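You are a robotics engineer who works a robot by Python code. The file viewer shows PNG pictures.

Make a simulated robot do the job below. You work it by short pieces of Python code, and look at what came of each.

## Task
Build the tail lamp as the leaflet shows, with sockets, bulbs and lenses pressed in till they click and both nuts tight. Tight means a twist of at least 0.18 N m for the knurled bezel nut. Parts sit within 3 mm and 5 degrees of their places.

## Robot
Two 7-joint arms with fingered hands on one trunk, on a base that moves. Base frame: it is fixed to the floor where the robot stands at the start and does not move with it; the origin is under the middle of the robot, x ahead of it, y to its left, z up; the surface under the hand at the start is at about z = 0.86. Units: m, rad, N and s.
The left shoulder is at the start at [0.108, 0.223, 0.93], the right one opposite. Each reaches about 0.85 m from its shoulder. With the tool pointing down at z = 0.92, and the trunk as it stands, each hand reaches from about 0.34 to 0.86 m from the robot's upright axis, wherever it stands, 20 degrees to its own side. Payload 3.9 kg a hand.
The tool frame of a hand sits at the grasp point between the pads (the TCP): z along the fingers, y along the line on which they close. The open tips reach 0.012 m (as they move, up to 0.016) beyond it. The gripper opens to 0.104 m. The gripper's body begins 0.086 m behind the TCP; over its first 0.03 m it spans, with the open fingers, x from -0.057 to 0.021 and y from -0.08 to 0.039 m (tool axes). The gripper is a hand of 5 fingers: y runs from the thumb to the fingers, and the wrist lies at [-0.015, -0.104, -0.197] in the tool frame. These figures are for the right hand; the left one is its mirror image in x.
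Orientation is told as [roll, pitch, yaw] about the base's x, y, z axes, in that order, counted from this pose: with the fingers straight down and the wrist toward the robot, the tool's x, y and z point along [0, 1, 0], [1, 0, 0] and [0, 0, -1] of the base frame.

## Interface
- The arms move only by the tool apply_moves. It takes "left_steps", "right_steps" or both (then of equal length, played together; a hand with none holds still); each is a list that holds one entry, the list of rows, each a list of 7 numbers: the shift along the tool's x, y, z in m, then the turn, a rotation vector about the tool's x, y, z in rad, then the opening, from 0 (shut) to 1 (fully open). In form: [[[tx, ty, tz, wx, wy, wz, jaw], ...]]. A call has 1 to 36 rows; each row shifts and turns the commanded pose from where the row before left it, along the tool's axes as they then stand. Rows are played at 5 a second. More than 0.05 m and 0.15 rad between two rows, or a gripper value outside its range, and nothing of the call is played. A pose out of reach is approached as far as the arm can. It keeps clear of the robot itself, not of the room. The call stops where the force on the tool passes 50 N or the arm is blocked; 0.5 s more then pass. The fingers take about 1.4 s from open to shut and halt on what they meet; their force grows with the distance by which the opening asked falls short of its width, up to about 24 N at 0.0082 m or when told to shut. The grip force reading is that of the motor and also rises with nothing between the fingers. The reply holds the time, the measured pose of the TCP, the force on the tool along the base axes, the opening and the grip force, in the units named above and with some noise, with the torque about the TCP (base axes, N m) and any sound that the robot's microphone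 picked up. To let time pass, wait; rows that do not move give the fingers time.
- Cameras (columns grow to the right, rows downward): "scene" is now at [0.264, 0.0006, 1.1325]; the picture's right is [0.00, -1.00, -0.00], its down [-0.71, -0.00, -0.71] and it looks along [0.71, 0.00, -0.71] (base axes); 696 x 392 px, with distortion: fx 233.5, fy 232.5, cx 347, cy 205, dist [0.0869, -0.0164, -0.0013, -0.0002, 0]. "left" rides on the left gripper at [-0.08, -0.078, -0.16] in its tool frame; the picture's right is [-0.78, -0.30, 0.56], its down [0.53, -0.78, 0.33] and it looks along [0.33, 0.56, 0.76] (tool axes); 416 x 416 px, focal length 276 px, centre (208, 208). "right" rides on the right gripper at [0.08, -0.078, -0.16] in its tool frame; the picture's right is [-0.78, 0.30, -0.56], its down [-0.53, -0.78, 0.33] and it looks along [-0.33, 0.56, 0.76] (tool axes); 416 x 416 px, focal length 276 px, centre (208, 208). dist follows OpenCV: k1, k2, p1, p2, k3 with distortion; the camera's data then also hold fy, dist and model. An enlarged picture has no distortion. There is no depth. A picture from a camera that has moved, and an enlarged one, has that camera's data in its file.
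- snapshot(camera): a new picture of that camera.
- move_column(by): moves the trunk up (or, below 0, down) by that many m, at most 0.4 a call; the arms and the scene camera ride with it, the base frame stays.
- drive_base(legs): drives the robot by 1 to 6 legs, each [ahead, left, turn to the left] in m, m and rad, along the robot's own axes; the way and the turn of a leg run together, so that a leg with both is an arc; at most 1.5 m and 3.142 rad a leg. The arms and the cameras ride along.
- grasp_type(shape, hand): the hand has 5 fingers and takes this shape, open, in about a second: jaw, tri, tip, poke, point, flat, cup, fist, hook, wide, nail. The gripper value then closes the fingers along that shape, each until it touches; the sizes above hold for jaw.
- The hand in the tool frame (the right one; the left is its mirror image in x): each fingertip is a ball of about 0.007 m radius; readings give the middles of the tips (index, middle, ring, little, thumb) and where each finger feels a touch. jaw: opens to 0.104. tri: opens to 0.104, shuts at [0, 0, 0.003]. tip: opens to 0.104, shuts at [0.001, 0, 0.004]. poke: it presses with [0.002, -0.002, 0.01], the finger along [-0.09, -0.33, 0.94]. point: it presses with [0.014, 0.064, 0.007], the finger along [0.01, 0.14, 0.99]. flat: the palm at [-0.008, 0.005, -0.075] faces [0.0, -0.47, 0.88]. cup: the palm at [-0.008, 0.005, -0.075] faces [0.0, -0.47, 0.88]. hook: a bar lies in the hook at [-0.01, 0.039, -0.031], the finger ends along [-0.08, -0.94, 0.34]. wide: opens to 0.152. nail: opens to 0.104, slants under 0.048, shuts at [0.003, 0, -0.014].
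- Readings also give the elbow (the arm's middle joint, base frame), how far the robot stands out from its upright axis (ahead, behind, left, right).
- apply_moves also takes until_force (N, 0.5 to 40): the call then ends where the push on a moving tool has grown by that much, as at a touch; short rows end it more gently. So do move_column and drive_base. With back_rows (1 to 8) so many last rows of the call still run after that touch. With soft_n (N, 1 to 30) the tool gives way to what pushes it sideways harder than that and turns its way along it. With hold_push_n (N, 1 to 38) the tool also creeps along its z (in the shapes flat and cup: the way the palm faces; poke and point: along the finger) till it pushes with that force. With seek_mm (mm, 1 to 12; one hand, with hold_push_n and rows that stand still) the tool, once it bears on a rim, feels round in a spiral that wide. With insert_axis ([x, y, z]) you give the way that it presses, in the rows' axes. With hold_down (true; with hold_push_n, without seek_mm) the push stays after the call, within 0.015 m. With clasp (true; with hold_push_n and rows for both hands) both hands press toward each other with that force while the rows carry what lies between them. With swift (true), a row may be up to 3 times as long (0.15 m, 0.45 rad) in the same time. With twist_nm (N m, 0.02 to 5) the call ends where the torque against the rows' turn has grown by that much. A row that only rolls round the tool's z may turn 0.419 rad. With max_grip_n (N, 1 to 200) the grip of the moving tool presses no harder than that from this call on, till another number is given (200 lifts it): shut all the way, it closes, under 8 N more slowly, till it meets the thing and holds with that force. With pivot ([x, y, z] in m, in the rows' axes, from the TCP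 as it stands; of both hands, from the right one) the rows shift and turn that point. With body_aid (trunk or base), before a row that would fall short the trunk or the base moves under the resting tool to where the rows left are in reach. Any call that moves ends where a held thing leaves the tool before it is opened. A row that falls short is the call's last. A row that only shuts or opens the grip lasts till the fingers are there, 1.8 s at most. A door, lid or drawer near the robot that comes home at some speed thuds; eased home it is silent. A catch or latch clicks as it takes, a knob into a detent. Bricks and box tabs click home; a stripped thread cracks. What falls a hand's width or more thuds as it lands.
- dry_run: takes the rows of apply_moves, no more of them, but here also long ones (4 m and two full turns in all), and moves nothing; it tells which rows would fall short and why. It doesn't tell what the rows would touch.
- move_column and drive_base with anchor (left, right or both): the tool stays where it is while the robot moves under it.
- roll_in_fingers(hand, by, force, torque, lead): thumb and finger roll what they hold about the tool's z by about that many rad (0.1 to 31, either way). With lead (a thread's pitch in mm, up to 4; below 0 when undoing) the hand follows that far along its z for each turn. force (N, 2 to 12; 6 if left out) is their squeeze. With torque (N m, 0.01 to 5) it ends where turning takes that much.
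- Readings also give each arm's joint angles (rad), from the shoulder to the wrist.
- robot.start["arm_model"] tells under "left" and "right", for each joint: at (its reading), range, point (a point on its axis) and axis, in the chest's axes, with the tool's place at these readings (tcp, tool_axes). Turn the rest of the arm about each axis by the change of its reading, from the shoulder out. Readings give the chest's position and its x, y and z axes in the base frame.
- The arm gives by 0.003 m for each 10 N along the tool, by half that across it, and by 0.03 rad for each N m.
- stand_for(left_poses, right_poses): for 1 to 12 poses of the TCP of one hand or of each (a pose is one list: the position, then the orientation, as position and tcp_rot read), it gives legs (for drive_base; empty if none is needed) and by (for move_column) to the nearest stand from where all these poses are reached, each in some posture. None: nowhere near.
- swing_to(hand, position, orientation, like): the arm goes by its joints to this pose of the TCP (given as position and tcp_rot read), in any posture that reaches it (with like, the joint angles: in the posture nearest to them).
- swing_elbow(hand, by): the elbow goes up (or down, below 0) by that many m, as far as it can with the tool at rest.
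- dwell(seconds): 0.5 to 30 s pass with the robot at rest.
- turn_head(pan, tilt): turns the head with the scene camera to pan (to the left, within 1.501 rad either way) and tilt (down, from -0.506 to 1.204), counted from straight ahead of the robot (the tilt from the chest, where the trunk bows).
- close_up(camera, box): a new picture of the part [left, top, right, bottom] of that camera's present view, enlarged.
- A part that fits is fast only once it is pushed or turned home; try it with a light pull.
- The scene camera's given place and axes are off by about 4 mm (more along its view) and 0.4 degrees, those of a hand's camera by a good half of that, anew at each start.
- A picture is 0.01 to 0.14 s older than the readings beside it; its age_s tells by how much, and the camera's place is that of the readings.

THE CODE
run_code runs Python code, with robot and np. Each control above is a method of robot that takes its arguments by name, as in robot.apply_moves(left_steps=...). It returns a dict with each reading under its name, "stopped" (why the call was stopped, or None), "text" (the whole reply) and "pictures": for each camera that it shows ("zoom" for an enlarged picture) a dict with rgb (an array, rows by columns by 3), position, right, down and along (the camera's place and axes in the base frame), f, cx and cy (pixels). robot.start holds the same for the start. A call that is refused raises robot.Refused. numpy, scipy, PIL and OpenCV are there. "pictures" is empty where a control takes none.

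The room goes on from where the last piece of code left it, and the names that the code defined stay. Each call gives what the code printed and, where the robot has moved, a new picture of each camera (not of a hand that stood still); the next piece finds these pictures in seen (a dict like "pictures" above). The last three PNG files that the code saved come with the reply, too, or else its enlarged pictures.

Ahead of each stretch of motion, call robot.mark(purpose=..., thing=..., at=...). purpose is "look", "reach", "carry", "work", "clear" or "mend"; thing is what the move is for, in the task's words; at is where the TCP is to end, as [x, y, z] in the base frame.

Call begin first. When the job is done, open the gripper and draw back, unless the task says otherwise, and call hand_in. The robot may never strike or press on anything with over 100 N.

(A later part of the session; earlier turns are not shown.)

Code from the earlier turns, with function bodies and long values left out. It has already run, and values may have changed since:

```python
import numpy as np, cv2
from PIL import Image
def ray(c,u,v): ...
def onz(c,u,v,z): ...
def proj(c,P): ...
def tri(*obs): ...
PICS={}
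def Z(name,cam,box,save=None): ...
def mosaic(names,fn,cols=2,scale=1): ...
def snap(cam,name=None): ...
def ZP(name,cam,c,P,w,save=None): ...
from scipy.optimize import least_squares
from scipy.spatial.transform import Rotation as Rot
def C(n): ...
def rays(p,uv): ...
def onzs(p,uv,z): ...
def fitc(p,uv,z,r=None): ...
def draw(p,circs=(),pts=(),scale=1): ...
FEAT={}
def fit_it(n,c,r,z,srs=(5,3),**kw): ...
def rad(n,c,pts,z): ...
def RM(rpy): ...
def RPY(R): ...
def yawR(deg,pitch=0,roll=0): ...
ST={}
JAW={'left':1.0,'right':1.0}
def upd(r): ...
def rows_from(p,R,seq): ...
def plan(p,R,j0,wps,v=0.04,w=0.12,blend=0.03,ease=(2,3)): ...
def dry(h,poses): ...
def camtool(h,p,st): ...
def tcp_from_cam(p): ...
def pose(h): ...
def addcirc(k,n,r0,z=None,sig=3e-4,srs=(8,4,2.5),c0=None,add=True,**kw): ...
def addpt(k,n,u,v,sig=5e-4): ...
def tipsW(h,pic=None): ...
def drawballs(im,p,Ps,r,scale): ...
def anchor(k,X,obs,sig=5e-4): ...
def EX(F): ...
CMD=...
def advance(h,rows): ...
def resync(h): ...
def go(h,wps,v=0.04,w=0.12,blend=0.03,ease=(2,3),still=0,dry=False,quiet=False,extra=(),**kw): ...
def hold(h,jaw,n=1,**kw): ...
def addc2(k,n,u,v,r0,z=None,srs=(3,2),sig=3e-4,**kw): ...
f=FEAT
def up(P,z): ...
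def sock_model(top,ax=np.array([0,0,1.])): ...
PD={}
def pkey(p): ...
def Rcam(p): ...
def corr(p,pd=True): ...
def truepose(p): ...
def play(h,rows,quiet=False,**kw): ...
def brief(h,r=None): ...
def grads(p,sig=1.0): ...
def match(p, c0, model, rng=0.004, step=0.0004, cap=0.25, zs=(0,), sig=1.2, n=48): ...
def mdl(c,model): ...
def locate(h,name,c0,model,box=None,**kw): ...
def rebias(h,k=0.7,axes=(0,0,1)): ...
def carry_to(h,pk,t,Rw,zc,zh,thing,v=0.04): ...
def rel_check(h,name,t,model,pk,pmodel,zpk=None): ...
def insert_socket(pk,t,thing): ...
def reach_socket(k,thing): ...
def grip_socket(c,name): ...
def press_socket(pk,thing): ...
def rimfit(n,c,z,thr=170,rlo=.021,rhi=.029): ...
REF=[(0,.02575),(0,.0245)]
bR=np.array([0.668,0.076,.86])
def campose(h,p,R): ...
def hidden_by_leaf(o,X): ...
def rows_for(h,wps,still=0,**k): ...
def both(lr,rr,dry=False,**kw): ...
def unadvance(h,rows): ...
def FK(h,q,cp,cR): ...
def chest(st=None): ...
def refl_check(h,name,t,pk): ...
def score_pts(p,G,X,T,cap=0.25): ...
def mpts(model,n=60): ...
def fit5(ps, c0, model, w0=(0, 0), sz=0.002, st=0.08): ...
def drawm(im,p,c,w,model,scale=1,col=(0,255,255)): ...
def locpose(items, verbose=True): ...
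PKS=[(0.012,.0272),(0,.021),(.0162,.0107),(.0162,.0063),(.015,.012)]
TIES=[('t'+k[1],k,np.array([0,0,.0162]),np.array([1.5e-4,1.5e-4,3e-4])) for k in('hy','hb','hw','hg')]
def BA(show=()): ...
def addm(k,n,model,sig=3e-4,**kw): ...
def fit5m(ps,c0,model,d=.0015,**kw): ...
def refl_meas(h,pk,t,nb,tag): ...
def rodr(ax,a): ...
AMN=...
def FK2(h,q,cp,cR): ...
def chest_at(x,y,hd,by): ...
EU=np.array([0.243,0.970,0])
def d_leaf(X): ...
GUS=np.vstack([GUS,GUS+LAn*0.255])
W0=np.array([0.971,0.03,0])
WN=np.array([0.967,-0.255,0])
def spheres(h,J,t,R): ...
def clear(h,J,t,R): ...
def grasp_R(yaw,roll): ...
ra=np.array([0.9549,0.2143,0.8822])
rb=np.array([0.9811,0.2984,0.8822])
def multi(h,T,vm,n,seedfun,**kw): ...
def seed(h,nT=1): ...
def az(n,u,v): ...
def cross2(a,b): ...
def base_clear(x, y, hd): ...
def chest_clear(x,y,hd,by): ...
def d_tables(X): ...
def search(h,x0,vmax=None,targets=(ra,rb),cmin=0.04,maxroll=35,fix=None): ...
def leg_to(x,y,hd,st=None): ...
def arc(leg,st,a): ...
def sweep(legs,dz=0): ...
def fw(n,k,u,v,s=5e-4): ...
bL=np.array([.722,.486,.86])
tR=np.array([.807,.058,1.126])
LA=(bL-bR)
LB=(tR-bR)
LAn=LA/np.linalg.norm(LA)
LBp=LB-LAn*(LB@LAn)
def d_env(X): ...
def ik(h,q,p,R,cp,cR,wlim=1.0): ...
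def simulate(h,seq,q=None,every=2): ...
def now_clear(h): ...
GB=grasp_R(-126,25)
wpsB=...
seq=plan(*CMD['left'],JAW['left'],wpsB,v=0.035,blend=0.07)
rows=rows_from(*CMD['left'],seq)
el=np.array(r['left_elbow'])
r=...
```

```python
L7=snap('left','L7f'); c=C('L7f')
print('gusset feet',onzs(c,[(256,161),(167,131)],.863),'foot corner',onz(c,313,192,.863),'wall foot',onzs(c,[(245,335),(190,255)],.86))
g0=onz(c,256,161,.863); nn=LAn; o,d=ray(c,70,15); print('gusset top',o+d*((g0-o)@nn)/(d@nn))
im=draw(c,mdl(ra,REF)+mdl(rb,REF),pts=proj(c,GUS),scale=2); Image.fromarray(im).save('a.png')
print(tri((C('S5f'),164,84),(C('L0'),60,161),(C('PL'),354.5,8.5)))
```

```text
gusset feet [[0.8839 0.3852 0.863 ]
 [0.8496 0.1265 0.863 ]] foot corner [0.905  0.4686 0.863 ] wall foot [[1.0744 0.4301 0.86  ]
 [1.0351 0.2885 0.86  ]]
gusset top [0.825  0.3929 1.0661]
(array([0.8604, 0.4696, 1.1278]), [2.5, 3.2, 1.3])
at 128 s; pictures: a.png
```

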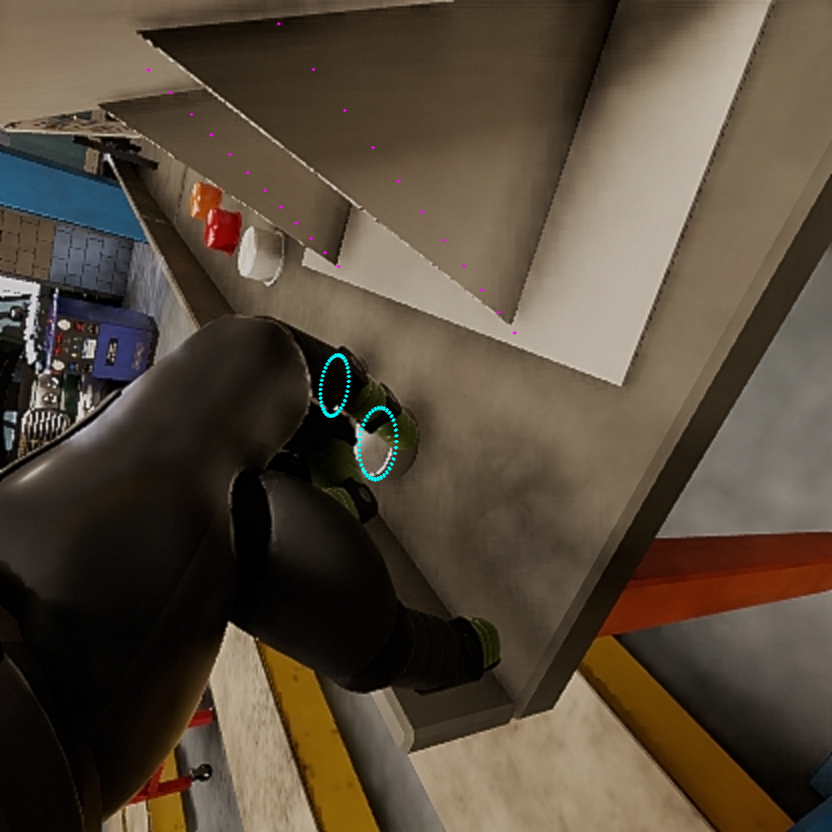

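```python
g1=np.array([.825,.393,1.066]); GUS=g0+np.linspace(0,1,20)[:,None]*(g1-g0); GUS=np.vstack([GUS,GUS-LAn*0.261])
Sx=snap('scene'); pz=corr(Z('S6_h','scene',[0,40,220,190]))
cp,cR=chest(); J,t,Rt,_=FK2('left',np.array(ST['left_joint angles']),cp,cR); X,rr_=spheres('left',J,t,Rt)
im=draw(pz,scale=2)
for x_,r_ in zip(X[:17],rr_[:17]): drawballs(im,pz,[x_],r_,2)
Image.fromarray(im).save('a.png')
q=np.array(ST['left_joint angles'])
for T,nm in((rb,'B'),(ra,'A')):
    for yw,ro in((-126,25),(-126,15),(-115,15),(-105,15),(-135,15),(-135,25),(-142,30),(-142,40),(-150,25),(-120,8),(-155,35)):
        Rg=grasp_R(yw,ro); o=[]
        for z in(0.882,0.915):
            qq=ik('left',np.array([1.75,1.2,-1,1,1.65,-1.3,-1.25]),up(T,z),Rg,cp,cR); J,t,Rt,_=FK2('left',qq,cp,cR); a,b,c=clear('left',J,t,Rt)
            o+=[f'z{z} err {np.linalg.norm(t-up(T,z)):.3f} q4 {qq[3]:.2f} cam {a[7:10].min():.3f} hand {a[:7].min():.3f} arm {a[10:].min():.3f} tips {c.min():.3f} |']
        print(nm,yw,ro,*o)
```

```text
B -126 25 z0.882 err 0.000 q4 0.87 cam 0.055 hand 0.036 arm 0.055 tips 0.035 | z0.915 err 0.000 q4 0.83 cam 0.045 hand 0.042 arm 0.043 tips 0.035 |
B -126 15 z0.882 err 0.000 q4 0.47 cam 0.067 hand 0.025 arm 0.035 tips 0.035 | z0.915 err 0.000 q4 0.35 cam 0.052 hand 0.038 arm 0.017 tips 0.035 |
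B -115 15 z0.882 err 0.000 q4 0.72 cam 0.041 hand 0.023 arm 0.043 tips 0.043 | z0.915 err 0.000 q4 0.66 cam 0.028 hand 0.042 arm 0.029 tips 0.043 |
B -105 15 z0.882 err 0.000 q4 0.87 cam 0.017 hand 0.021 arm 0.038 tips 0.049 | z0.915 err 0.000 q4 0.82 cam 0.010 hand 0.040 arm 0.025 tips 0.049 |
B -135 15 z0.882 err 0.003 q4 0.13 cam 0.085 hand 0.029 arm 0.008 tips 0.033 | z0.915 err 0.006 q4 0.13 cam 0.067 hand 0.036 arm 0.001 tips 0.035 |
B -135 25 z0.882 err 0.000 q4 0.71 cam 0.078 hand 0.030 arm 0.058 tips 0.029 | z0.915 err 0.000 q4 0.65 cam 0.070 hand 0.034 arm 0.044 tips 0.029 |
B -142 30 z0.882 err 0.000 q4 0.73 cam 0.093 hand 0.025 arm 0.067 tips 0.025 | z0.915 err 0.000 q4 0.68 cam 0.092 hand 0.029 arm 0.054 tips 0.025 |
B -142 40 z0.882 err 0.000 q4 1.00 cam 0.089 hand 0.029 arm 0.073 tips 0.024 | z0.915 err 0.000 q4 0.97 cam 0.095 hand 0.032 arm 0.068 tips 0.024 |
B -150 25 z0.882 err 0.002 q4 0.13 cam 0.094 hand 0.018 arm 0.020 tips 0.023 | z0.915 err 0.004 q4 0.13 cam 0.109 hand 0.026 arm 0.013 tips 0.025 |
B -120 8 z0.882 err 0.002 q4 0.13 cam 0.061 hand 0.018 arm 0.003 tips 0.042 | z0.915 err 0.004 q4 0.13 cam 0.043 hand 0.039 arm -0.004 tips 0.044 |
B -155 35 z0.882 err 0.000 q4 0.54 cam 0.077 hand 0.015 arm 0.058 tips 0.018 | z0.915 err 0.000 q4 0.47 cam 0.093 hand 0.020 arm 0.056 tips 0.018 |
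A -126 25 z0.882 err 0.000 q4 0.41 cam 0.009 hand 0.040 arm -0.020 tips 0.039 | z0.915 err 0.000 q4 0.27 cam 0.019 hand 0.046 arm -0.043 tips 0.039 |
A -126 15 z0.882 err 0.012 q4 0.13 cam 0.015 hand 0.042 arm -0.040 tips 0.050 | z0.915 err 0.015 q4 0.13 cam 0.020 hand 0.055 arm -0.053 tips 0.052 |
A -115 15 z0.882 err 0.005 q4 0.13 cam 0.012 hand 0.031 arm -0.046 tips 0.051 | z0.915 err 0.007 q4 0.13 cam 0.009 hand 0.050 arm -0.058 tips 0.053 |
A -105 15 z0.882 err 0.000 q4 0.33 cam 0.012 hand 0.024 arm -0.039 tips 0.053 | z0.915 err 0.001 q4 0.13 cam -0.005 hand 0.044 arm -0.053 tips 0.054 |
A -135 15 z0.882 err 0.019 q4 0.13 cam 0.024 hand 0.050 arm -0.037 tips 0.051 | z0.915 err 0.021 q4 0.13 cam 0.029 hand 0.055 arm -0.049 tips 0.053 |
A -135 25 z0.882 err 0.004 q4 0.13 cam 0.028 hand 0.038 arm -0.035 tips 0.037 | z0.915 err 0.006 q4 0.13 cam 0.033 hand 0.043 arm -0.047 tips 0.039 |
A -142 30 z0.882 err 0.003 q4 0.13 cam 0.038 hand 0.032 arm -0.028 tips 0.031 | z0.915 err 0.005 q4 0.13 cam 0.044 hand 0.037 arm -0.040 tips 0.033 |
A -142 40 z0.882 err 0.000 q4 0.69 cam 0.025 hand 0.033 arm 0.024 tips 0.028 | z0.915 err 0.000 q4 0.65 cam 0.035 hand 0.035 arm 0.012 tips 0.028 |
A -150 25 z0.882 err 0.017 q4 0.13 cam 0.043 hand 0.040 arm -0.027 tips 0.041 | z0.915 err 0.019 q4 0.13 cam 0.049 hand 0.044 arm -0.038 tips 0.043 |
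A -120 8 z0.882 err 0.018 q4 0.13 cam 0.012 hand 0.039 arm -0.040 tips 0.060 | z0.915 err 0.021 q4 0.13 cam 0.013 hand 0.054 arm -0.053 tips 0.062 |
A -155 35 z0.882 err 0.008 q4 0.13 cam 0.057 hand 0.029 arm -0.016 tips 0.030 | z0.915 err 0.010 q4 0.13 cam 0.064 hand 0.033 arm -0.026 tips 0.032 |
at 128 s; pictures: a.png
```

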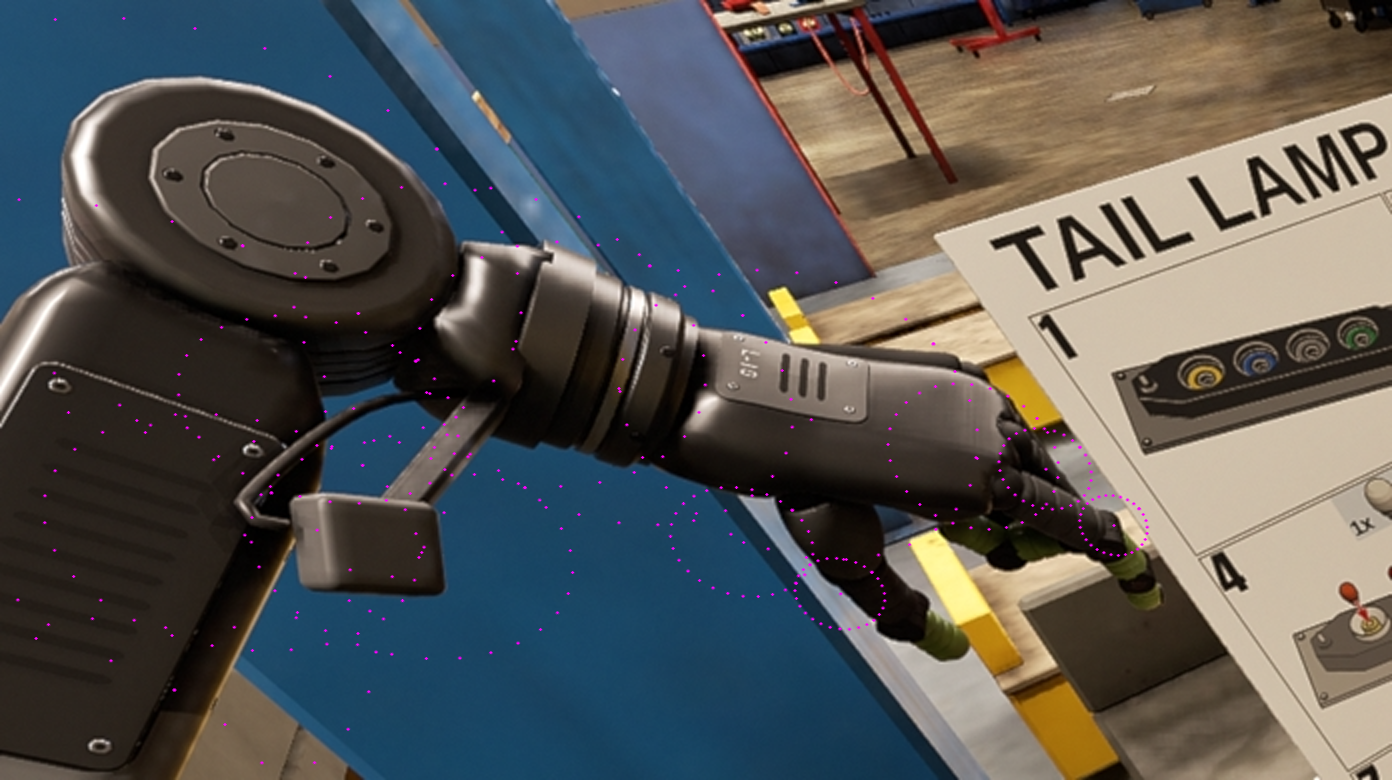

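```python
rebias('left',0.7,(1,1,1))
def tcp_for(top,Rg,depth=0.0055):
    return np.array(top)-[0,0,depth]-Rg@np.array([0,-0.0005,0.0035])
tB=tcp_for(rb,GB)
r=go('left',[([.98,.39,0.935],GB,.66),(up(tB,0.912),GB,.66)],v=0.03,blend=0.05,ease=(1,3),still=1); now_clear('left')
HB3={'left':[150,170,310,330]}
c,t,im=locate('left','LrB1',rb,REF,box=HB3['left'],rng=.008)
Lf=snap('left'); pz=corr(ZP('LrB1_a','left',corr(Lf),ra,120)); ca,s=match(pz,ra,REF,rng=.008); print('A',ca,s)
mosaic([im,draw(pz,mdl(ca,REF))],'a.png',2,1.5)
```

```text
rebias [ 0.6  2.1 -2.1]
left t 130.3 pos [0.9793, 0.2981, 0.9123] rot [0.433, 0.0, -2.199] F [-0.3, -0.2, 0.2] T [-0.01, -0.01, -0.03] w 0.0699 gf 0.0 tips [[0.0002, 0.0412, 0.004], [-0.0004, -0.0426, 0.0036]]
   now [0.979  0.2986 0.9122] err mm [-0.6 -0.3  0.2] rot err [ 0.001  0.    -0.001]
q [1.785, 1.138, -1.037, 0.859, 1.63, -1.29, -1.236] elb [0.836 0.671 0.999] env 0.043 8 tips 0.038 tab 0.073 0.141
LrB1 found [0.9784 0.2956 0.8822] score 0.92 vs guess [-2.7 -2.8  0. ] in tool [-11.5   2.7  27.7]
A [0.953  0.2127 0.8822] 0.7251925427748623
at 130 s; pictures: scene, left, a.png
```

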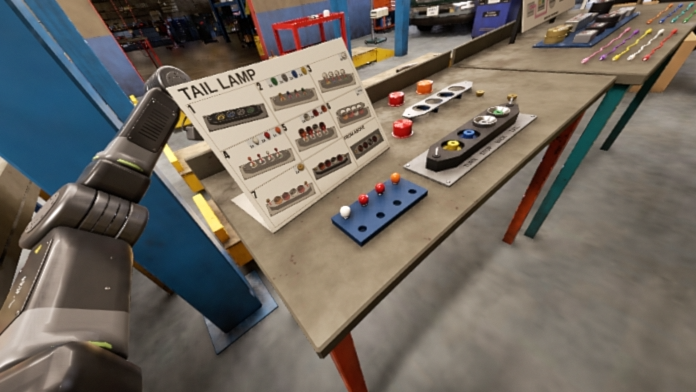

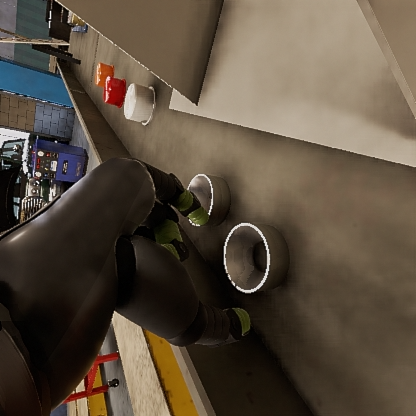

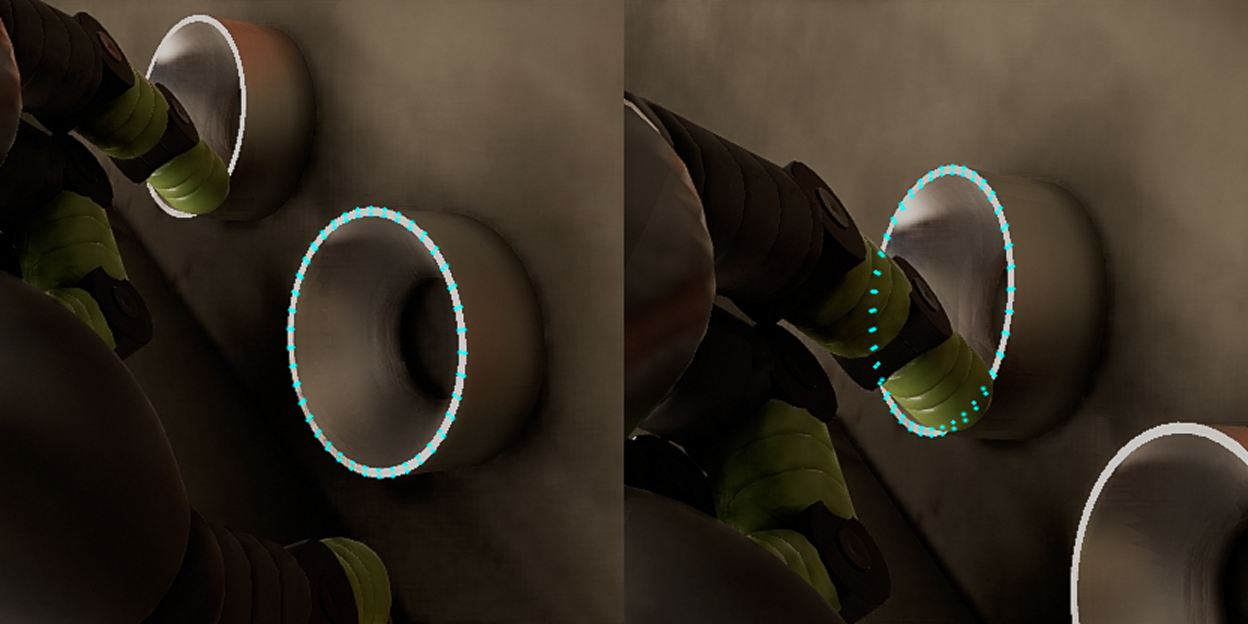

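```python
FEAT['rA']=ca.copy();FEAT['rB']=c.copy()
addpt('rB','LrB1',*proj(C('LrB1'),c)[0],3e-4);addpt('rA','LrB1_a',*proj(C('LrB1_a'),ca)[0],3e-4)
for k,g in(('rA',ra),('rB',rb)):
    cc,s=match(C('R1_rr'),g,REF,rng=.008); addpt(k,'R1_rr',*proj(C('R1_rr'),cc)[0],4e-4)
TIES+=[(k,'r1',np.zeros(3),np.array([1e3,1e3,2e-4])) for k in('rA','rB','r2')]
BA(['rA','rB','r1'])
print(match(corr(PICS['LrB1'],pd=False),c,REF,rng=.003,zs=np.arange(-.003,.0031,.0005)), PD[pkey(PICS['LrB1'])]*1000)
rb=FEAT['rB'].copy();ra=FEAT['rA'].copy()
tB=tcp_for(rb,GB)
r=go('left',[(tB,GB,0.60)],v=0.012,ease=(1,2),still=1)
c,t,im=locate('left','LrB2',rb,REF,box=HB3['left'],rng=.005); Image.fromarray(im).save('a.png'); print('wanted in tool',GB.T@(rb-tB)*1000)
```

```text
r1 [ 0.5322 -0.254   0.8821] [0.5 0.5 0.7]
rA [0.9533 0.2117 0.8821] [0.9 1.2 0.7]
rB [0.9788 0.2949 0.8821] [0.9 1.1 0.7]
{'scene': array([ 2.9, -0.5, -2. , -4.8, -7.9,  6.5]), 'left': array([-0.2, -0. ,  0.6,  6.4, -0.1,  2.8]), 'right': array([-1.4, -0.1, -1. ,  1.1,  0.1, -1.1])}
rms mm 0.35 worst [('trayB', 'L0_t', 1.1), ('tt2', 'Rr1a', 1.0), ('ty', 'S5_h', 1.0), ('c2', 'ZL_h', 0.9), ('studL', 'S5_h', 0.8)]
(array([0.9787, 0.2951, 0.8817]), np.float64(0.9220520213196535)) [ 0.1414 -0.1555  0.3484 -0.1197  0.0073 -0.0072]
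left t 131.6 pos [0.9774, 0.2948, 0.88] rot [0.435, 0.0, -2.199] F [-0.7, 0.1, -0.1] T [0.0, -0.02, 0.04] w 0.0627 gf 0.2 tips [[0.0006, 0.0376, 0.0041], [-0.0003, -0.0395, 0.0028]]
   now [0.9772 0.2951 0.8804] err mm [-0.1 -0.3  0.6] rot err [-0.001 -0.001 -0.   ]
LrB2 found [0.9791 0.2945 0.8821] score 0.92 vs guess [ 0.3 -0.4  0. ] in tool [ 2.4 -0.7 -0.8]
wanted in tool [ 2.3244 -0.5    -1.4847]
at 132 s; pictures: scene, left, a.png
```

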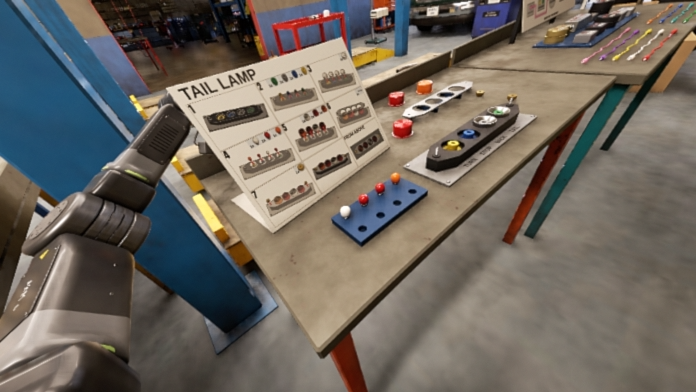

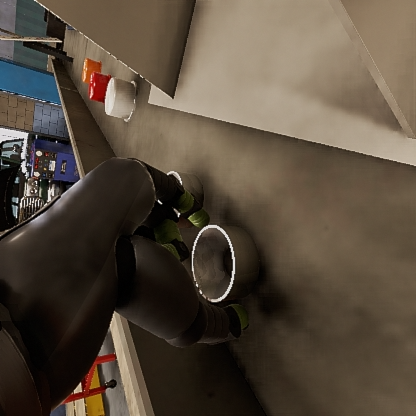

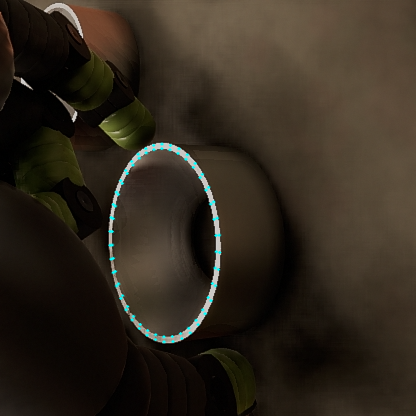

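```python
r=hold('left',0.0,max_grip_n=5)
c,tB_,im=locate('left','LrB3',rb,REF,box=HB3['left'],rng=.005); Image.fromarray(im).save('a.png')
cp,cR=chest()
for yw in(-110,-125,-140,-155):
    Rg=grasp_R(yw,25); o=[]
    for z in(0.913,0.95):
        T=up(f['hy'],z); qq=ik('left',np.array([1.9,.3,-1,.8,1.4,-1.3,0]),T,Rg,cp,cR); J,t_,Rt,_=FK2('left',qq,cp,cR); a,b,c_=clear('left',J,t_,Rt)
        o+=[f'err {np.linalg.norm(t_-T):.3f} q {qq.round(2)} elb {J[3].round(2)} env {a.min():.3f} |']
    print(yw,*o)
```

```text
left t 133.2 pos [0.9774, 0.2948, 0.8803] rot [0.435, 0.0, -2.201] F [0.5, -0.2, -0.3] T [0.03, 0.0, -0.02] w 0.0453 gf 5.0 tips [[-0.0001, 0.0284, 0.0042], [-0.0002, -0.0335, 0.0028]]
   | left_mean force: [0.08, -0.05, -0.25]
   | left_touch: [[-0.0002, 0.0237, 0.0038], -, -, -, [0.001, -0.0266, 0.0032]]
   now [0.9772 0.2951 0.8806] err mm [-0.1 -0.3  0.9] rot err [-0.002 -0.001 -0.001]
LrB3 found [0.9795 0.2949 0.8821] score 0.87 vs guess [0.7 0.  0. ] in tool [ 2.4 -1.2 -0.5]
-110 err 0.000 q [ 1.91  0.11 -1.34  0.72  0.98 -1.2   0.03] elb [0.59 0.47 1.03] env 0.128 | err 0.000 q [ 1.98  0.07 -1.32  0.64  1.02 -1.22 -0.04] elb [0.57 0.47 1.05] env 0.149 |
-125 err 0.000 q [ 1.88  0.18 -1.26  0.79  1.11 -1.13 -0.27] elb [0.61 0.47 1.02] env 0.102 | err 0.000 q [ 1.95  0.15 -1.24  0.71  1.14 -1.17 -0.32] elb [0.6  0.47 1.04] env 0.122 |
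-140 err 0.000 q [ 1.85  0.21 -1.16  0.75  1.27 -1.11 -0.64] elb [0.62 0.47 1.01] env 0.092 | err 0.000 q [ 1.92  0.17 -1.14  0.66  1.29 -1.16 -0.68] elb [0.61 0.47 1.04] env 0.113 |
-155 err 0.000 q [ 1.85  0.17 -1.04  0.58  1.41 -1.18 -1.07] elb [0.61 0.47 1.01] env 0.102 | err 0.000 q [ 1.93  0.12 -1.02  0.46  1.42 -1.23 -1.11] elb [0.59 0.47 1.04] env 0.129 |
at 133 s; pictures: scene, left, a.png
```

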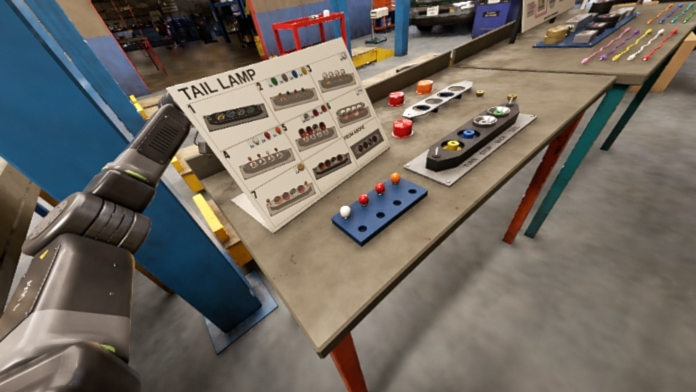

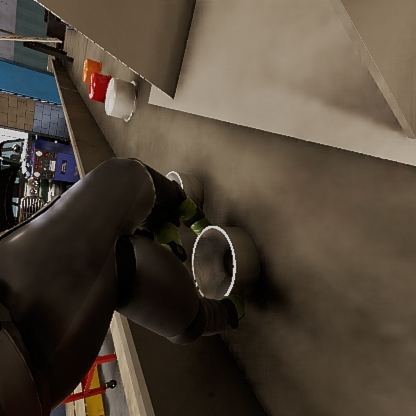

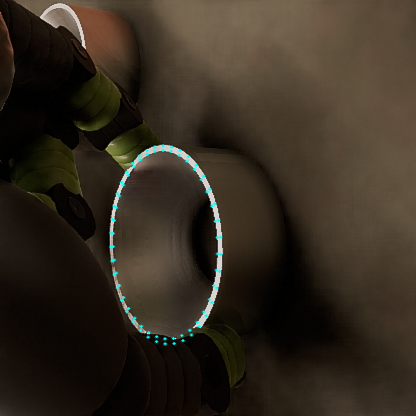

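```python
tg=f['hy']-GB@tB_; tg[2]=0
wps=[(up(CMD['left'][0],0.925),GB,0),([.98,.42,0.945],GB,0),([.95,.555,1.0],grasp_R(-130,25),0),([.76,.59,1.05],grasp_R(-122,25),0),([.60,.42,1.02],GB,0),(up(tg,0.96)+[0.005,0.05,0],GB,0),(up(tg,0.931),GB,0)]
seq=plan(*CMD['left'],0,wps,v=0.038,blend=[0.03,0.07,0.07,0.07,0.07,0.03],ease=(3,4))
simulate('left',seq,every=3); rows=rows_from(*CMD['left'],seq); print(len(rows),robot.dry_run(left_steps=[rows[:36]])['text'])
```

```text
0 [0.977 0.295 0.889] err 0.0 q [ 1.7  1.1 -1.   0.9  1.6 -1.2 -1.2] elb [0.84 0.67 0.99] env 0.041 6 tips 0.038 tab 0.047 0.125
3 [0.979 0.351 0.934] err 0.0 q [ 1.8  1.3 -1.   1.1  1.7 -1.3 -1.2] elb [0.85 0.72 1.  ] env 0.052 8 tips 0.051 tab 0.092 0.141
6 [0.971 0.458 0.961] err 0.0 q [ 1.8  1.6 -1.   1.4  1.8 -1.4 -1.1] elb [0.86 0.82 1.  ] env 0.069 0 tips 0.088 tab 0.121 0.056
9 [0.928 0.549 1.002] err 0.0 q [ 1.8  1.8 -0.9  1.6  1.9 -1.5 -1.1] elb [0.84 0.89 1.01] env 0.056 3 tips 0.095 tab 0.163 0.016
12 [0.826 0.578 1.033] err 0.0 q [ 1.8  1.9 -0.8  2.   2.  -1.6 -0.7] elb [0.83 0.92 1.01] env 0.064 2 tips 0.057 tab 0.194 0.011
15 [0.724 0.55  1.043] err 0.0 q [ 1.8  1.6 -0.6  2.2  1.9 -1.7 -0.2] elb [0.85 0.84 1.01] env 0.102 6 tips 0.095 tab 0.203 0.046
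18 [0.648 0.471 1.029] err 0.0 q [ 1.9  1.2 -0.7  2.2  1.6 -1.7  0.1] elb [0.85 0.71 1.01] env 0.131 4 tips 0.111 tab 0.187 0.154
21 [0.587 0.38  1.012] err 0.0 q [ 1.9  0.9 -0.9  2.1  1.4 -1.7  0.1] elb [0.81 0.62 1.02] env 0.07 15 tips 0.145 tab 0.17 0.119
24 [0.55  0.277 0.991] err 0.0 q [ 1.8  0.7 -1.   1.8  1.2 -1.6  0.1] elb [0.76 0.55 1.01] env 0.016 17 tips 0.156 tab 0.149 0.087
27 [0.515 0.174 0.97 ] err 0.0 q [ 1.8  0.5 -1.1  1.4  1.  -1.4 -0.1] elb [0.69 0.5  1.01] env 0.03 17 tips 0.165 tab 0.128 0.084
30 [0.494 0.093 0.942] err 0.0 q [ 1.9  0.2 -1.1  0.9  1.  -1.3 -0.3] elb [0.62 0.47 1.02] env 0.09 17 tips 0.161 tab 0.1 0.086
32 [0.492 0.074 0.931] err 0.0 q [ 1.9  0.1 -1.1  0.8  1.  -1.2 -0.3] elb [0.6  0.47 1.02] env 0.11 17 tips 0.156 tab 0.089 0.086
33 every row is in reach
left fingertips at the last pose, as now bent (base frame): [[0.478, 0.049, 0.93], [0.484, 0.084, 0.985], [0.495, 0.08, 0.999], [0.501, 0.076, 1.008], [0.513, 0.099, 0.931]]
at 133 s; pictures: scene
```

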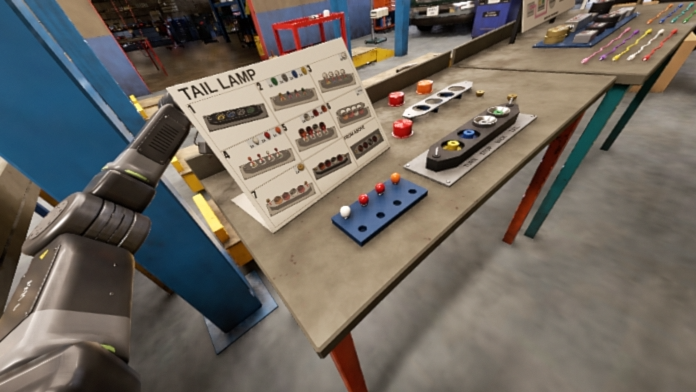

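```python
wps=[(up(CMD['left'][0],0.925),GB,0),([.98,.42,0.945],GB,0),([.95,.55,1.0],grasp_R(-130,20),0),([.76,.58,1.06],grasp_R(-120,12),0),([.49,.36,1.05],grasp_R(-115,22),0),(up(tg,0.965)+[-0.005,0.05,0],GB,0),(up(tg,0.931),GB,0)]
seq=plan(*CMD['left'],0,wps,v=0.04,blend=[0.03,0.07,0.07,0.09,0.07,0.03],ease=(3,4))
simulate('left',seq,every=2); rows=rows_from(*CMD['left'],seq); print(len(rows),robot.dry_run(left_steps=[rows[:36]])['text'])
```

```text
0 [0.977 0.295 0.89 ] err 0.0 q [ 1.7  1.1 -1.   0.9  1.6 -1.2 -1.2] elb [0.84 0.67 0.99] env 0.041 6 tips 0.038 tab 0.047 0.125
2 [0.978 0.319 0.928] err 0.0 q [ 1.8  1.2 -1.   0.9  1.6 -1.3 -1.2] elb [0.84 0.69 1.  ] env 0.039 8 tips 0.043 tab 0.086 0.154
4 [0.978 0.397 0.943] err 0.0 q [ 1.7  1.4 -1.   1.2  1.7 -1.3 -1.1] elb [0.86 0.77 1.  ] env 0.068 3 tips 0.064 tab 0.101 0.099
6 [0.968 0.472 0.967] err 0.0 q [ 1.8  1.6 -1.   1.3  1.8 -1.5 -1.1] elb [0.85 0.82 1.01] env 0.068 0 tips 0.092 tab 0.127 0.054
8 [0.938 0.536 0.998] err 0.0 q [ 1.8  1.7 -0.9  1.5  1.9 -1.6 -1.1] elb [0.85 0.86 1.01] env 0.053 3 tips 0.099 tab 0.16 0.03
10 [0.869 0.563 1.026] err 0.0 q [ 1.8  1.8 -0.8  1.7  2.  -1.7 -0.8] elb [0.84 0.88 1.01] env 0.038 2 tips 0.054 tab 0.188 0.021
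12 [0.793 0.568 1.047] err 0.0 q [ 1.9  1.7 -0.7  1.9  2.  -1.8 -0.4] elb [0.85 0.86 1.01] env 0.06 6 tips 0.059 tab 0.209 0.031
14 [0.719 0.543 1.057] err 0.0 q [ 1.9  1.5 -0.6  2.   1.9 -1.8 -0. ] elb [0.86 0.8  1.01] env 0.096 6 tips 0.101 tab 0.219 0.08
16 [0.656 0.495 1.056] err 0.0 q [ 2.   1.2 -0.7  2.1  1.8 -1.8  0.2] elb [0.85 0.71 1.03] env 0.141 6 tips 0.128 tab 0.216 0.154
18 [0.595 0.445 1.054] err 0.0 q [ 2.   1.  -0.8  2.1  1.6 -1.9  0.4] elb [0.82 0.64 1.05] env 0.095 17 tips 0.171 tab 0.213 0.157
20 [0.533 0.395 1.051] err 0.0 q [ 2.1  0.8 -1.   2.   1.4 -1.9  0.5] elb [0.77 0.58 1.07] env 0.047 17 tips 0.218 tab 0.21 0.144
22 [0.494 0.329 1.038] err 0.0 q [ 2.1  0.6 -1.1  1.9  1.3 -1.8  0.4] elb [0.73 0.54 1.07] env 0.041 17 tips 0.238 tab 0.196 0.132
24 [0.489 0.254 1.012] err 0.0 q [ 2.   0.5 -1.1  1.6  1.1 -1.6  0.2] elb [0.71 0.52 1.05] env 0.04 17 tips 0.22 tab 0.17 0.117
26 [0.488 0.179 0.985] err 0.0 q [ 1.9  0.4 -1.2  1.4  1.1 -1.4  0. ] elb [0.68 0.5  1.04] env 0.053 17 tips 0.198 tab 0.143 0.105
28 [0.489 0.113 0.957] err 0.0 q [ 1.9  0.3 -1.2  1.   1.1 -1.3 -0.2] elb [0.64 0.48 1.03] env 0.082 17 tips 0.175 tab 0.115 0.096
30 [0.492 0.08  0.935] err 0.0 q [ 1.9  0.2 -1.2  0.8  1.1 -1.2 -0.3] elb [0.61 0.47 1.03] env 0.105 17 tips 0.159 tab 0.093 0.091
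31 [0.492 0.074 0.931] err 0.0 q [ 1.9  0.2 -1.2  0.8  1.1 -1.2 -0.3] elb [0.6  0.47 1.03] env 0.111 17 tips 0.156 tab 0.089 0.091
32 every row is in reach
left fingertips at the last pose, as now bent (base frame): [[0.478, 0.049, 0.93], [0.484, 0.084, 0.986], [0.495, 0.08, 1.0], [0.502, 0.075, 1.009], [0.514, 0.098, 0.931]]
at 133 s; pictures: scene
```

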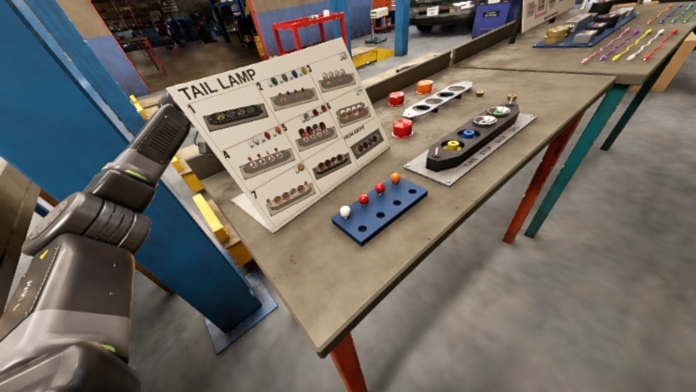

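```python
robot.mark(purpose='carry',thing='reflector',at=[float(x) for x in up(tg,0.912)])
r=play('left',rows+[[0,0,0,0,0,0,0]]*2); now_clear('left')
def refl_meas2(h,pk,t,items,tag,box):
    Lf=snap(h); Z(tag,h,box); it=[]
    for i,(cw,m,wd) in enumerate(items):
        ZP(tag+str(i),h,corr(Lf),cw,wd); it.append((tag+str(i),cw,m))
    ZP(tag+'s','scene',corr(snap('scene')),up(f[pk],.91),116)
    locpose(it)
    tp,R=truepose(tag); az_=np.degrees(np.arctan2(*(PICS[tag]['position']-tp)[1::-1]))%360
    M=REF+[(-.022,.02575,az_-70,az_+70)]
    c,w,s=fit5m([C(tag)],tp+R@t,M,sz=.001)
    bot=c+Rot.from_rotvec(w).apply([0,0,-.022])
    print(c,'tilt',np.degrees(w).round(1),round(s,2),'tool',R.T@(c-tp),'true tcp',tp,'bottom - pocket',bot-f[pk],'cmd',CMD[h][0])
    mosaic([drawm(draw(C(tag),mdl(f[pk],PKS[:1]+PKS[3:4]),scale=1.5),C(tag),c,w,M,1.5,(255,0,255)),drawm(draw(C(tag+'s'),mdl(f[pk],PKS[:1])),C(tag+'s'),c,w,M,1,(255,0,255))],'a.png')
    return bot-tp,tp
Lf=snap('left'); print(proj(corr(Lf),np.array([f[k] for k in('tb','tw','tg','studL','b1','b2')])))
```

```text
left t 140.9 pos [0.4929, 0.0727, 0.9348] rot [0.437, -0.002, -2.195] F [-0.2, -0.2, -1.1] T [-0.05, 0.04, 0.01] w 0.0446 gf 5.0 tips [[-0.0001, 0.0284, 0.0042], [-0.0002, -0.0335, 0.0028]]
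   | left_mean force: [0.33, -0.01, -0.23]
   | left_touch: [[0.0005, 0.0222, 0.0035], -, -, -, [0.0001, -0.0273, 0.0032]]
   now [0.4927 0.0728 0.9355] err mm [ 0.5 -1.1  4.5] rot err [-0.002 -0.003  0.003]
q [1.936, 0.183, -1.274, 0.778, 1.159, -1.148, -0.293] elb [0.609 0.471 1.035] env 0.11 17 tips 0.158 tab 0.095 0.095
[[206.4808 214.7188]
 [179.3387 183.4825]
 [160.0625 161.0939]
 [290.3942 338.6763]
 [338.6129 425.6787]
 [454.9738 293.173 ]]
at 141 s; pictures: scene, left
```

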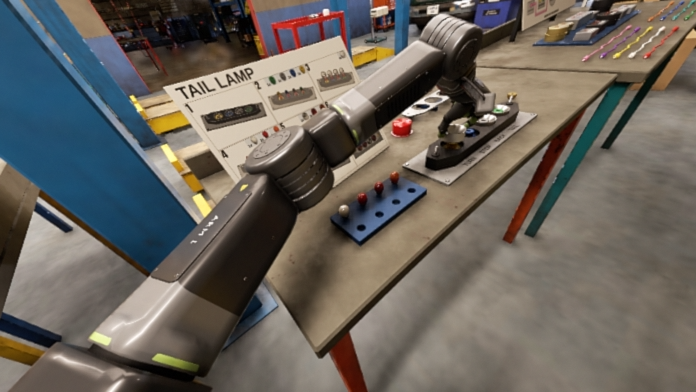

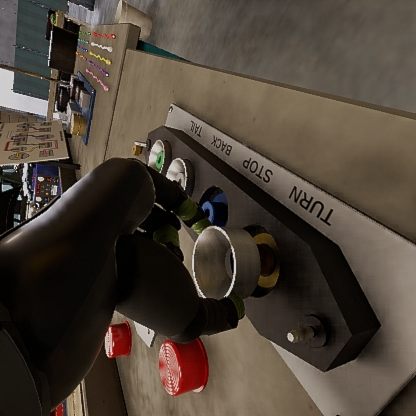

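```python
Z('LB4','left',[180,190,310,320]);Z('LB4_s','left',[270,270,390,390]);ZP('LB4_sc','scene',corr(snap('scene')),up(f['hy'],.91),116)
ks=['studL','c0','c2','c3']; print(proj(C('LB4_s'),np.array([f[k] for k in ks])))
mosaic([draw(C('LB4'),mdl(f['hy'],PKS[:2])+mdl(f['hb'],PKS[:1]),scale=1.5),draw(C('LB4_s'),pts=proj(C('LB4_s'),np.array([f[k] for k in ks])),scale=1.5)],'a.png')
Image.fromarray(draw(C('LB4_sc'),mdl(f['hy'],PKS[:1]),scale=2)).save('b.png')
```

```text
[[ 70.7431 238.1269]
 [186.7586 358.9559]
 [281.0152 228.1187]
 [134.2384 -80.8822]]
at 141 s; pictures: a.png, b.png
```

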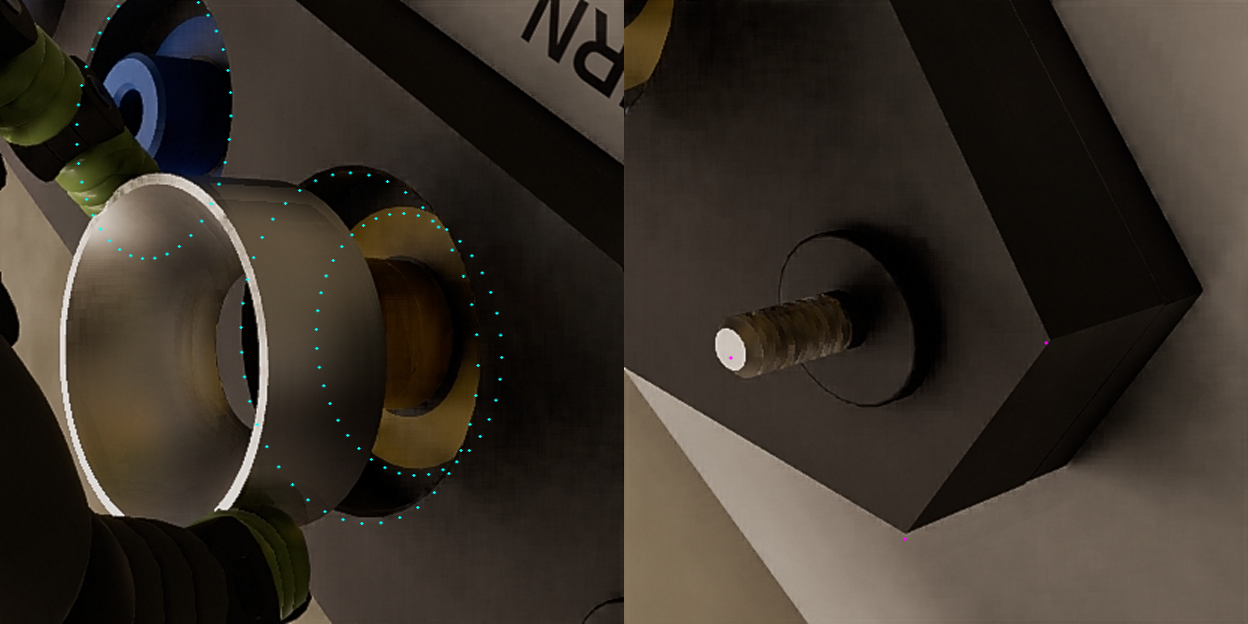

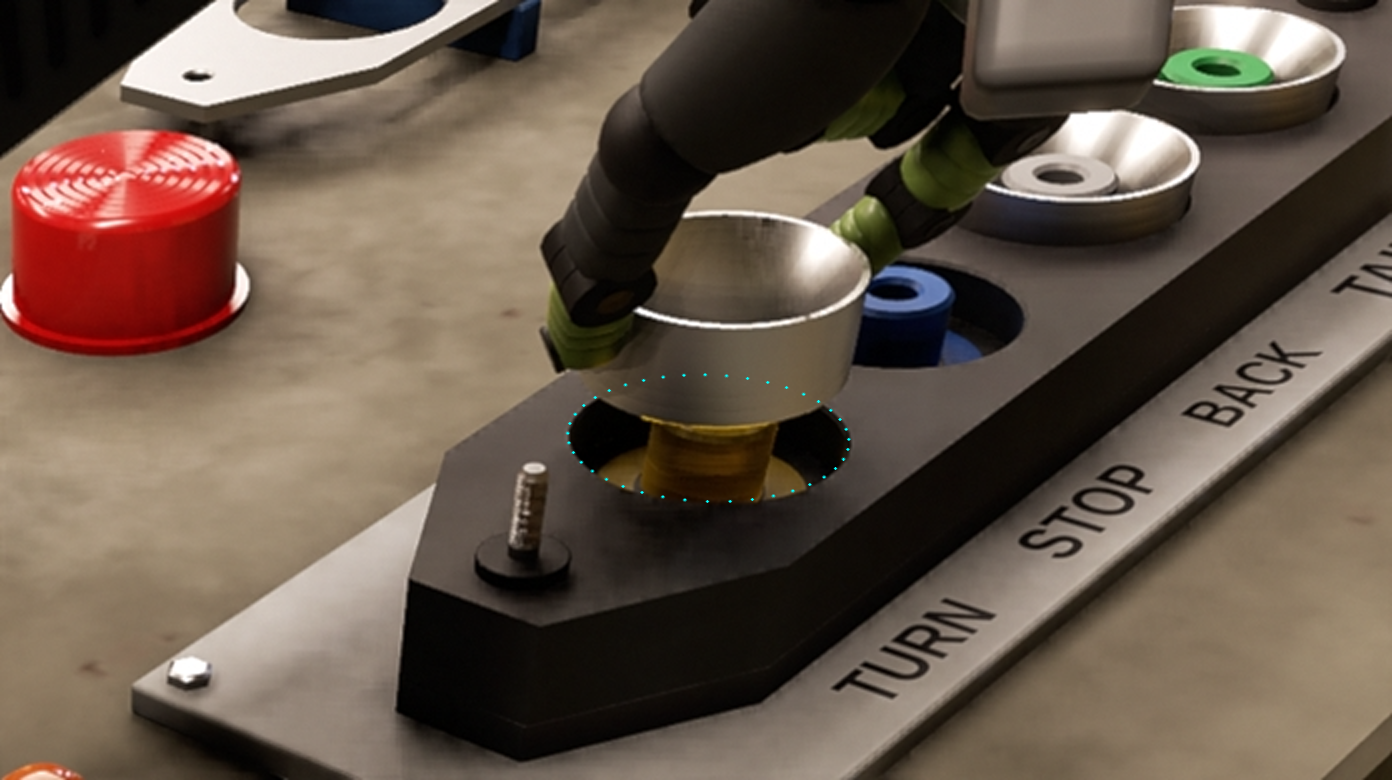

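```python
addpt('studL','LB4_s',(731-624)/1.5,349/1.5,3e-4);addpt('c0','LB4_s',(906-624)/1.5,533/1.5,4e-4);addpt('c2','LB4_s',(1049-624)/1.5,339/1.5,4e-4)
for k in('hy','hb'):
    cc,s=match(C('LB4'),f[k],[(0.012,.0272,60,250)] if k=='hb' else [(0.012,.0272,60,250),(0,.021,180,330),(0,.013,150,250)],rng=.003); print(k,(cc-f[k])*1000,s)
    if k=='hy': addpt(k,'LB4',*proj(C('LB4'),cc)[0],3e-4)
BA(['hy'])
print(PD[pkey(PICS['LB4'])]*1000)
tp,R=truepose('LB4'); M=REF+[(-.022,.02575,60,200)]
c,w,s=fit5m([C('LB4'),C('LB4_sc')],tp+R@tB_,M,sz=.001)
bot=c+Rot.from_rotvec(w).apply([0,0,-.022])
print(c,'tilt',np.degrees(w).round(1),round(s,2),'tool',R.T@(c-tp),'true tcp',tp,'bottom - pocket',bot-f['hy'],'cmd',CMD['left'][0])
mosaic([drawm(draw(C('LB4'),mdl(f['hy'],PKS[:1]),scale=1.5),C('LB4'),c,w,M,1.5,(255,0,255)),drawm(draw(C('LB4_sc'),mdl(f['hy'],PKS[:1])),C('LB4_sc'),c,w,M,1,(255,0,255))],'a.png')
```

```text
hy [-1.2 -0.1  0. ] 0.638896419200327
hb [-0.5  0.4  0. ] 0.5131698618921603
hy [0.4944 0.0737 0.8881] [0.3 0.2 0.6]
{'scene': array([ 2.8, -0.4, -2. , -4.7, -7.9,  6.5]), 'left': array([-0.2,  0. ,  0.6,  6.4, -0.2,  2.7]), 'right': array([-1.5, -0.1, -1. ,  1.1,  0.1, -1.1])}
rms mm 0.35 worst [('trayB', 'L0_t', 1.2), ('c2', 'ZL_h', 1.0), ('tt2', 'Rr1a', 1.0), ('ty', 'S5_h', 0.9), ('studL', 'S5_h', 0.9)]
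[ 0.8328 -0.014  -0.1316 -0.2002 -0.1244  0.3769]
[0.4963 0.0723 0.9363] tilt [-0.9 -0.4  0. ] 0.78 tool [ 0.0027 -0.0012  0.0002] true tcp [0.4936 0.0728 0.9353] bottom - pocket [ 0.002  -0.0017  0.0262] cmd [0.4923 0.0739 0.931 ]
at 141 s; pictures: a.png
```

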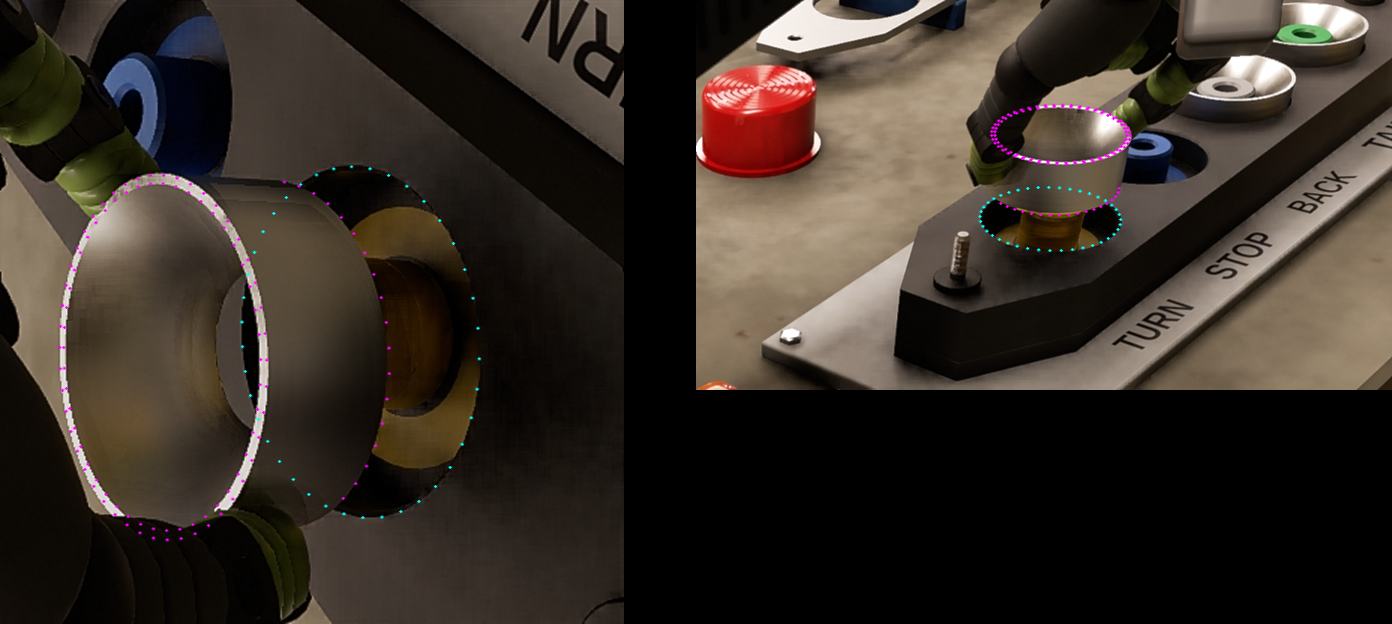

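```python
p,R=CMD['left']; CMD['left']=(up(p,0.9345),R)
tg=CMD['left'][0]+[-0.0017,0.0014,0]
r=go('left',[(up(tg,0.929),GB,0),(up(tg,0.912),GB,0)],v=0.004,blend=0.002,ease=(0,0),until_force=4)
if r['left_position'][2]<0.9175:
    robot.mark(purpose='clear',thing='reflector',at=[float(x) for x in up(tg,0.96)])
    hold('left',0.66)
Z('LB5','left',[180,190,310,320]);ZP('LB5_sc','scene',corr(snap('scene')),up(f['hy'],.91),116)
mosaic(['LB5',draw(C('LB5_sc'),mdl(up(f['hy'],.9103),REF[:1]))],'a.png')
```

```text
left t 142.5 pos [0.4901, 0.0743, 0.9126] rot [0.438, -0.002, -2.195] F [-0.9, -0.4, 0.9] T [0.02, -0.04, 0.01] w 0.0444 gf 4.2 tips [[-0.0001, 0.0284, 0.0042], [0.0, -0.032, 0.003]]
   | left_touch: [[0.0, 0.0238, 0.0042], -, -, -, [0.0, -0.0287, 0.0045]]
   now [0.4903 0.0736 0.9135] err mm [-0.3 -1.7  1.5] rot err [-0.005 -0.004  0.001]
left t 144.0 pos [0.4901, 0.0744, 0.9121] rot [0.437, -0.002, -2.196] F [-0.9, 0.7, 2.5] T [-0.05, -0.01, -0.03] w 0.0675 gf 4.8 tips [[0.0, 0.0402, 0.0042], [0.0005, -0.041, 0.0023]]
   | left_mean force: [-0.27, -0.05, 1.83]
   | left_touch: [[-0.0027, 0.0425, 0.0127], -, -, -, [-0.0029, -0.045, 0.0123]]
   now [0.4902 0.0737 0.9131] err mm [-0.3 -1.6  1.1] rot err [-0.004 -0.003  0.002]
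at 144 s; pictures: scene, left, a.png
```

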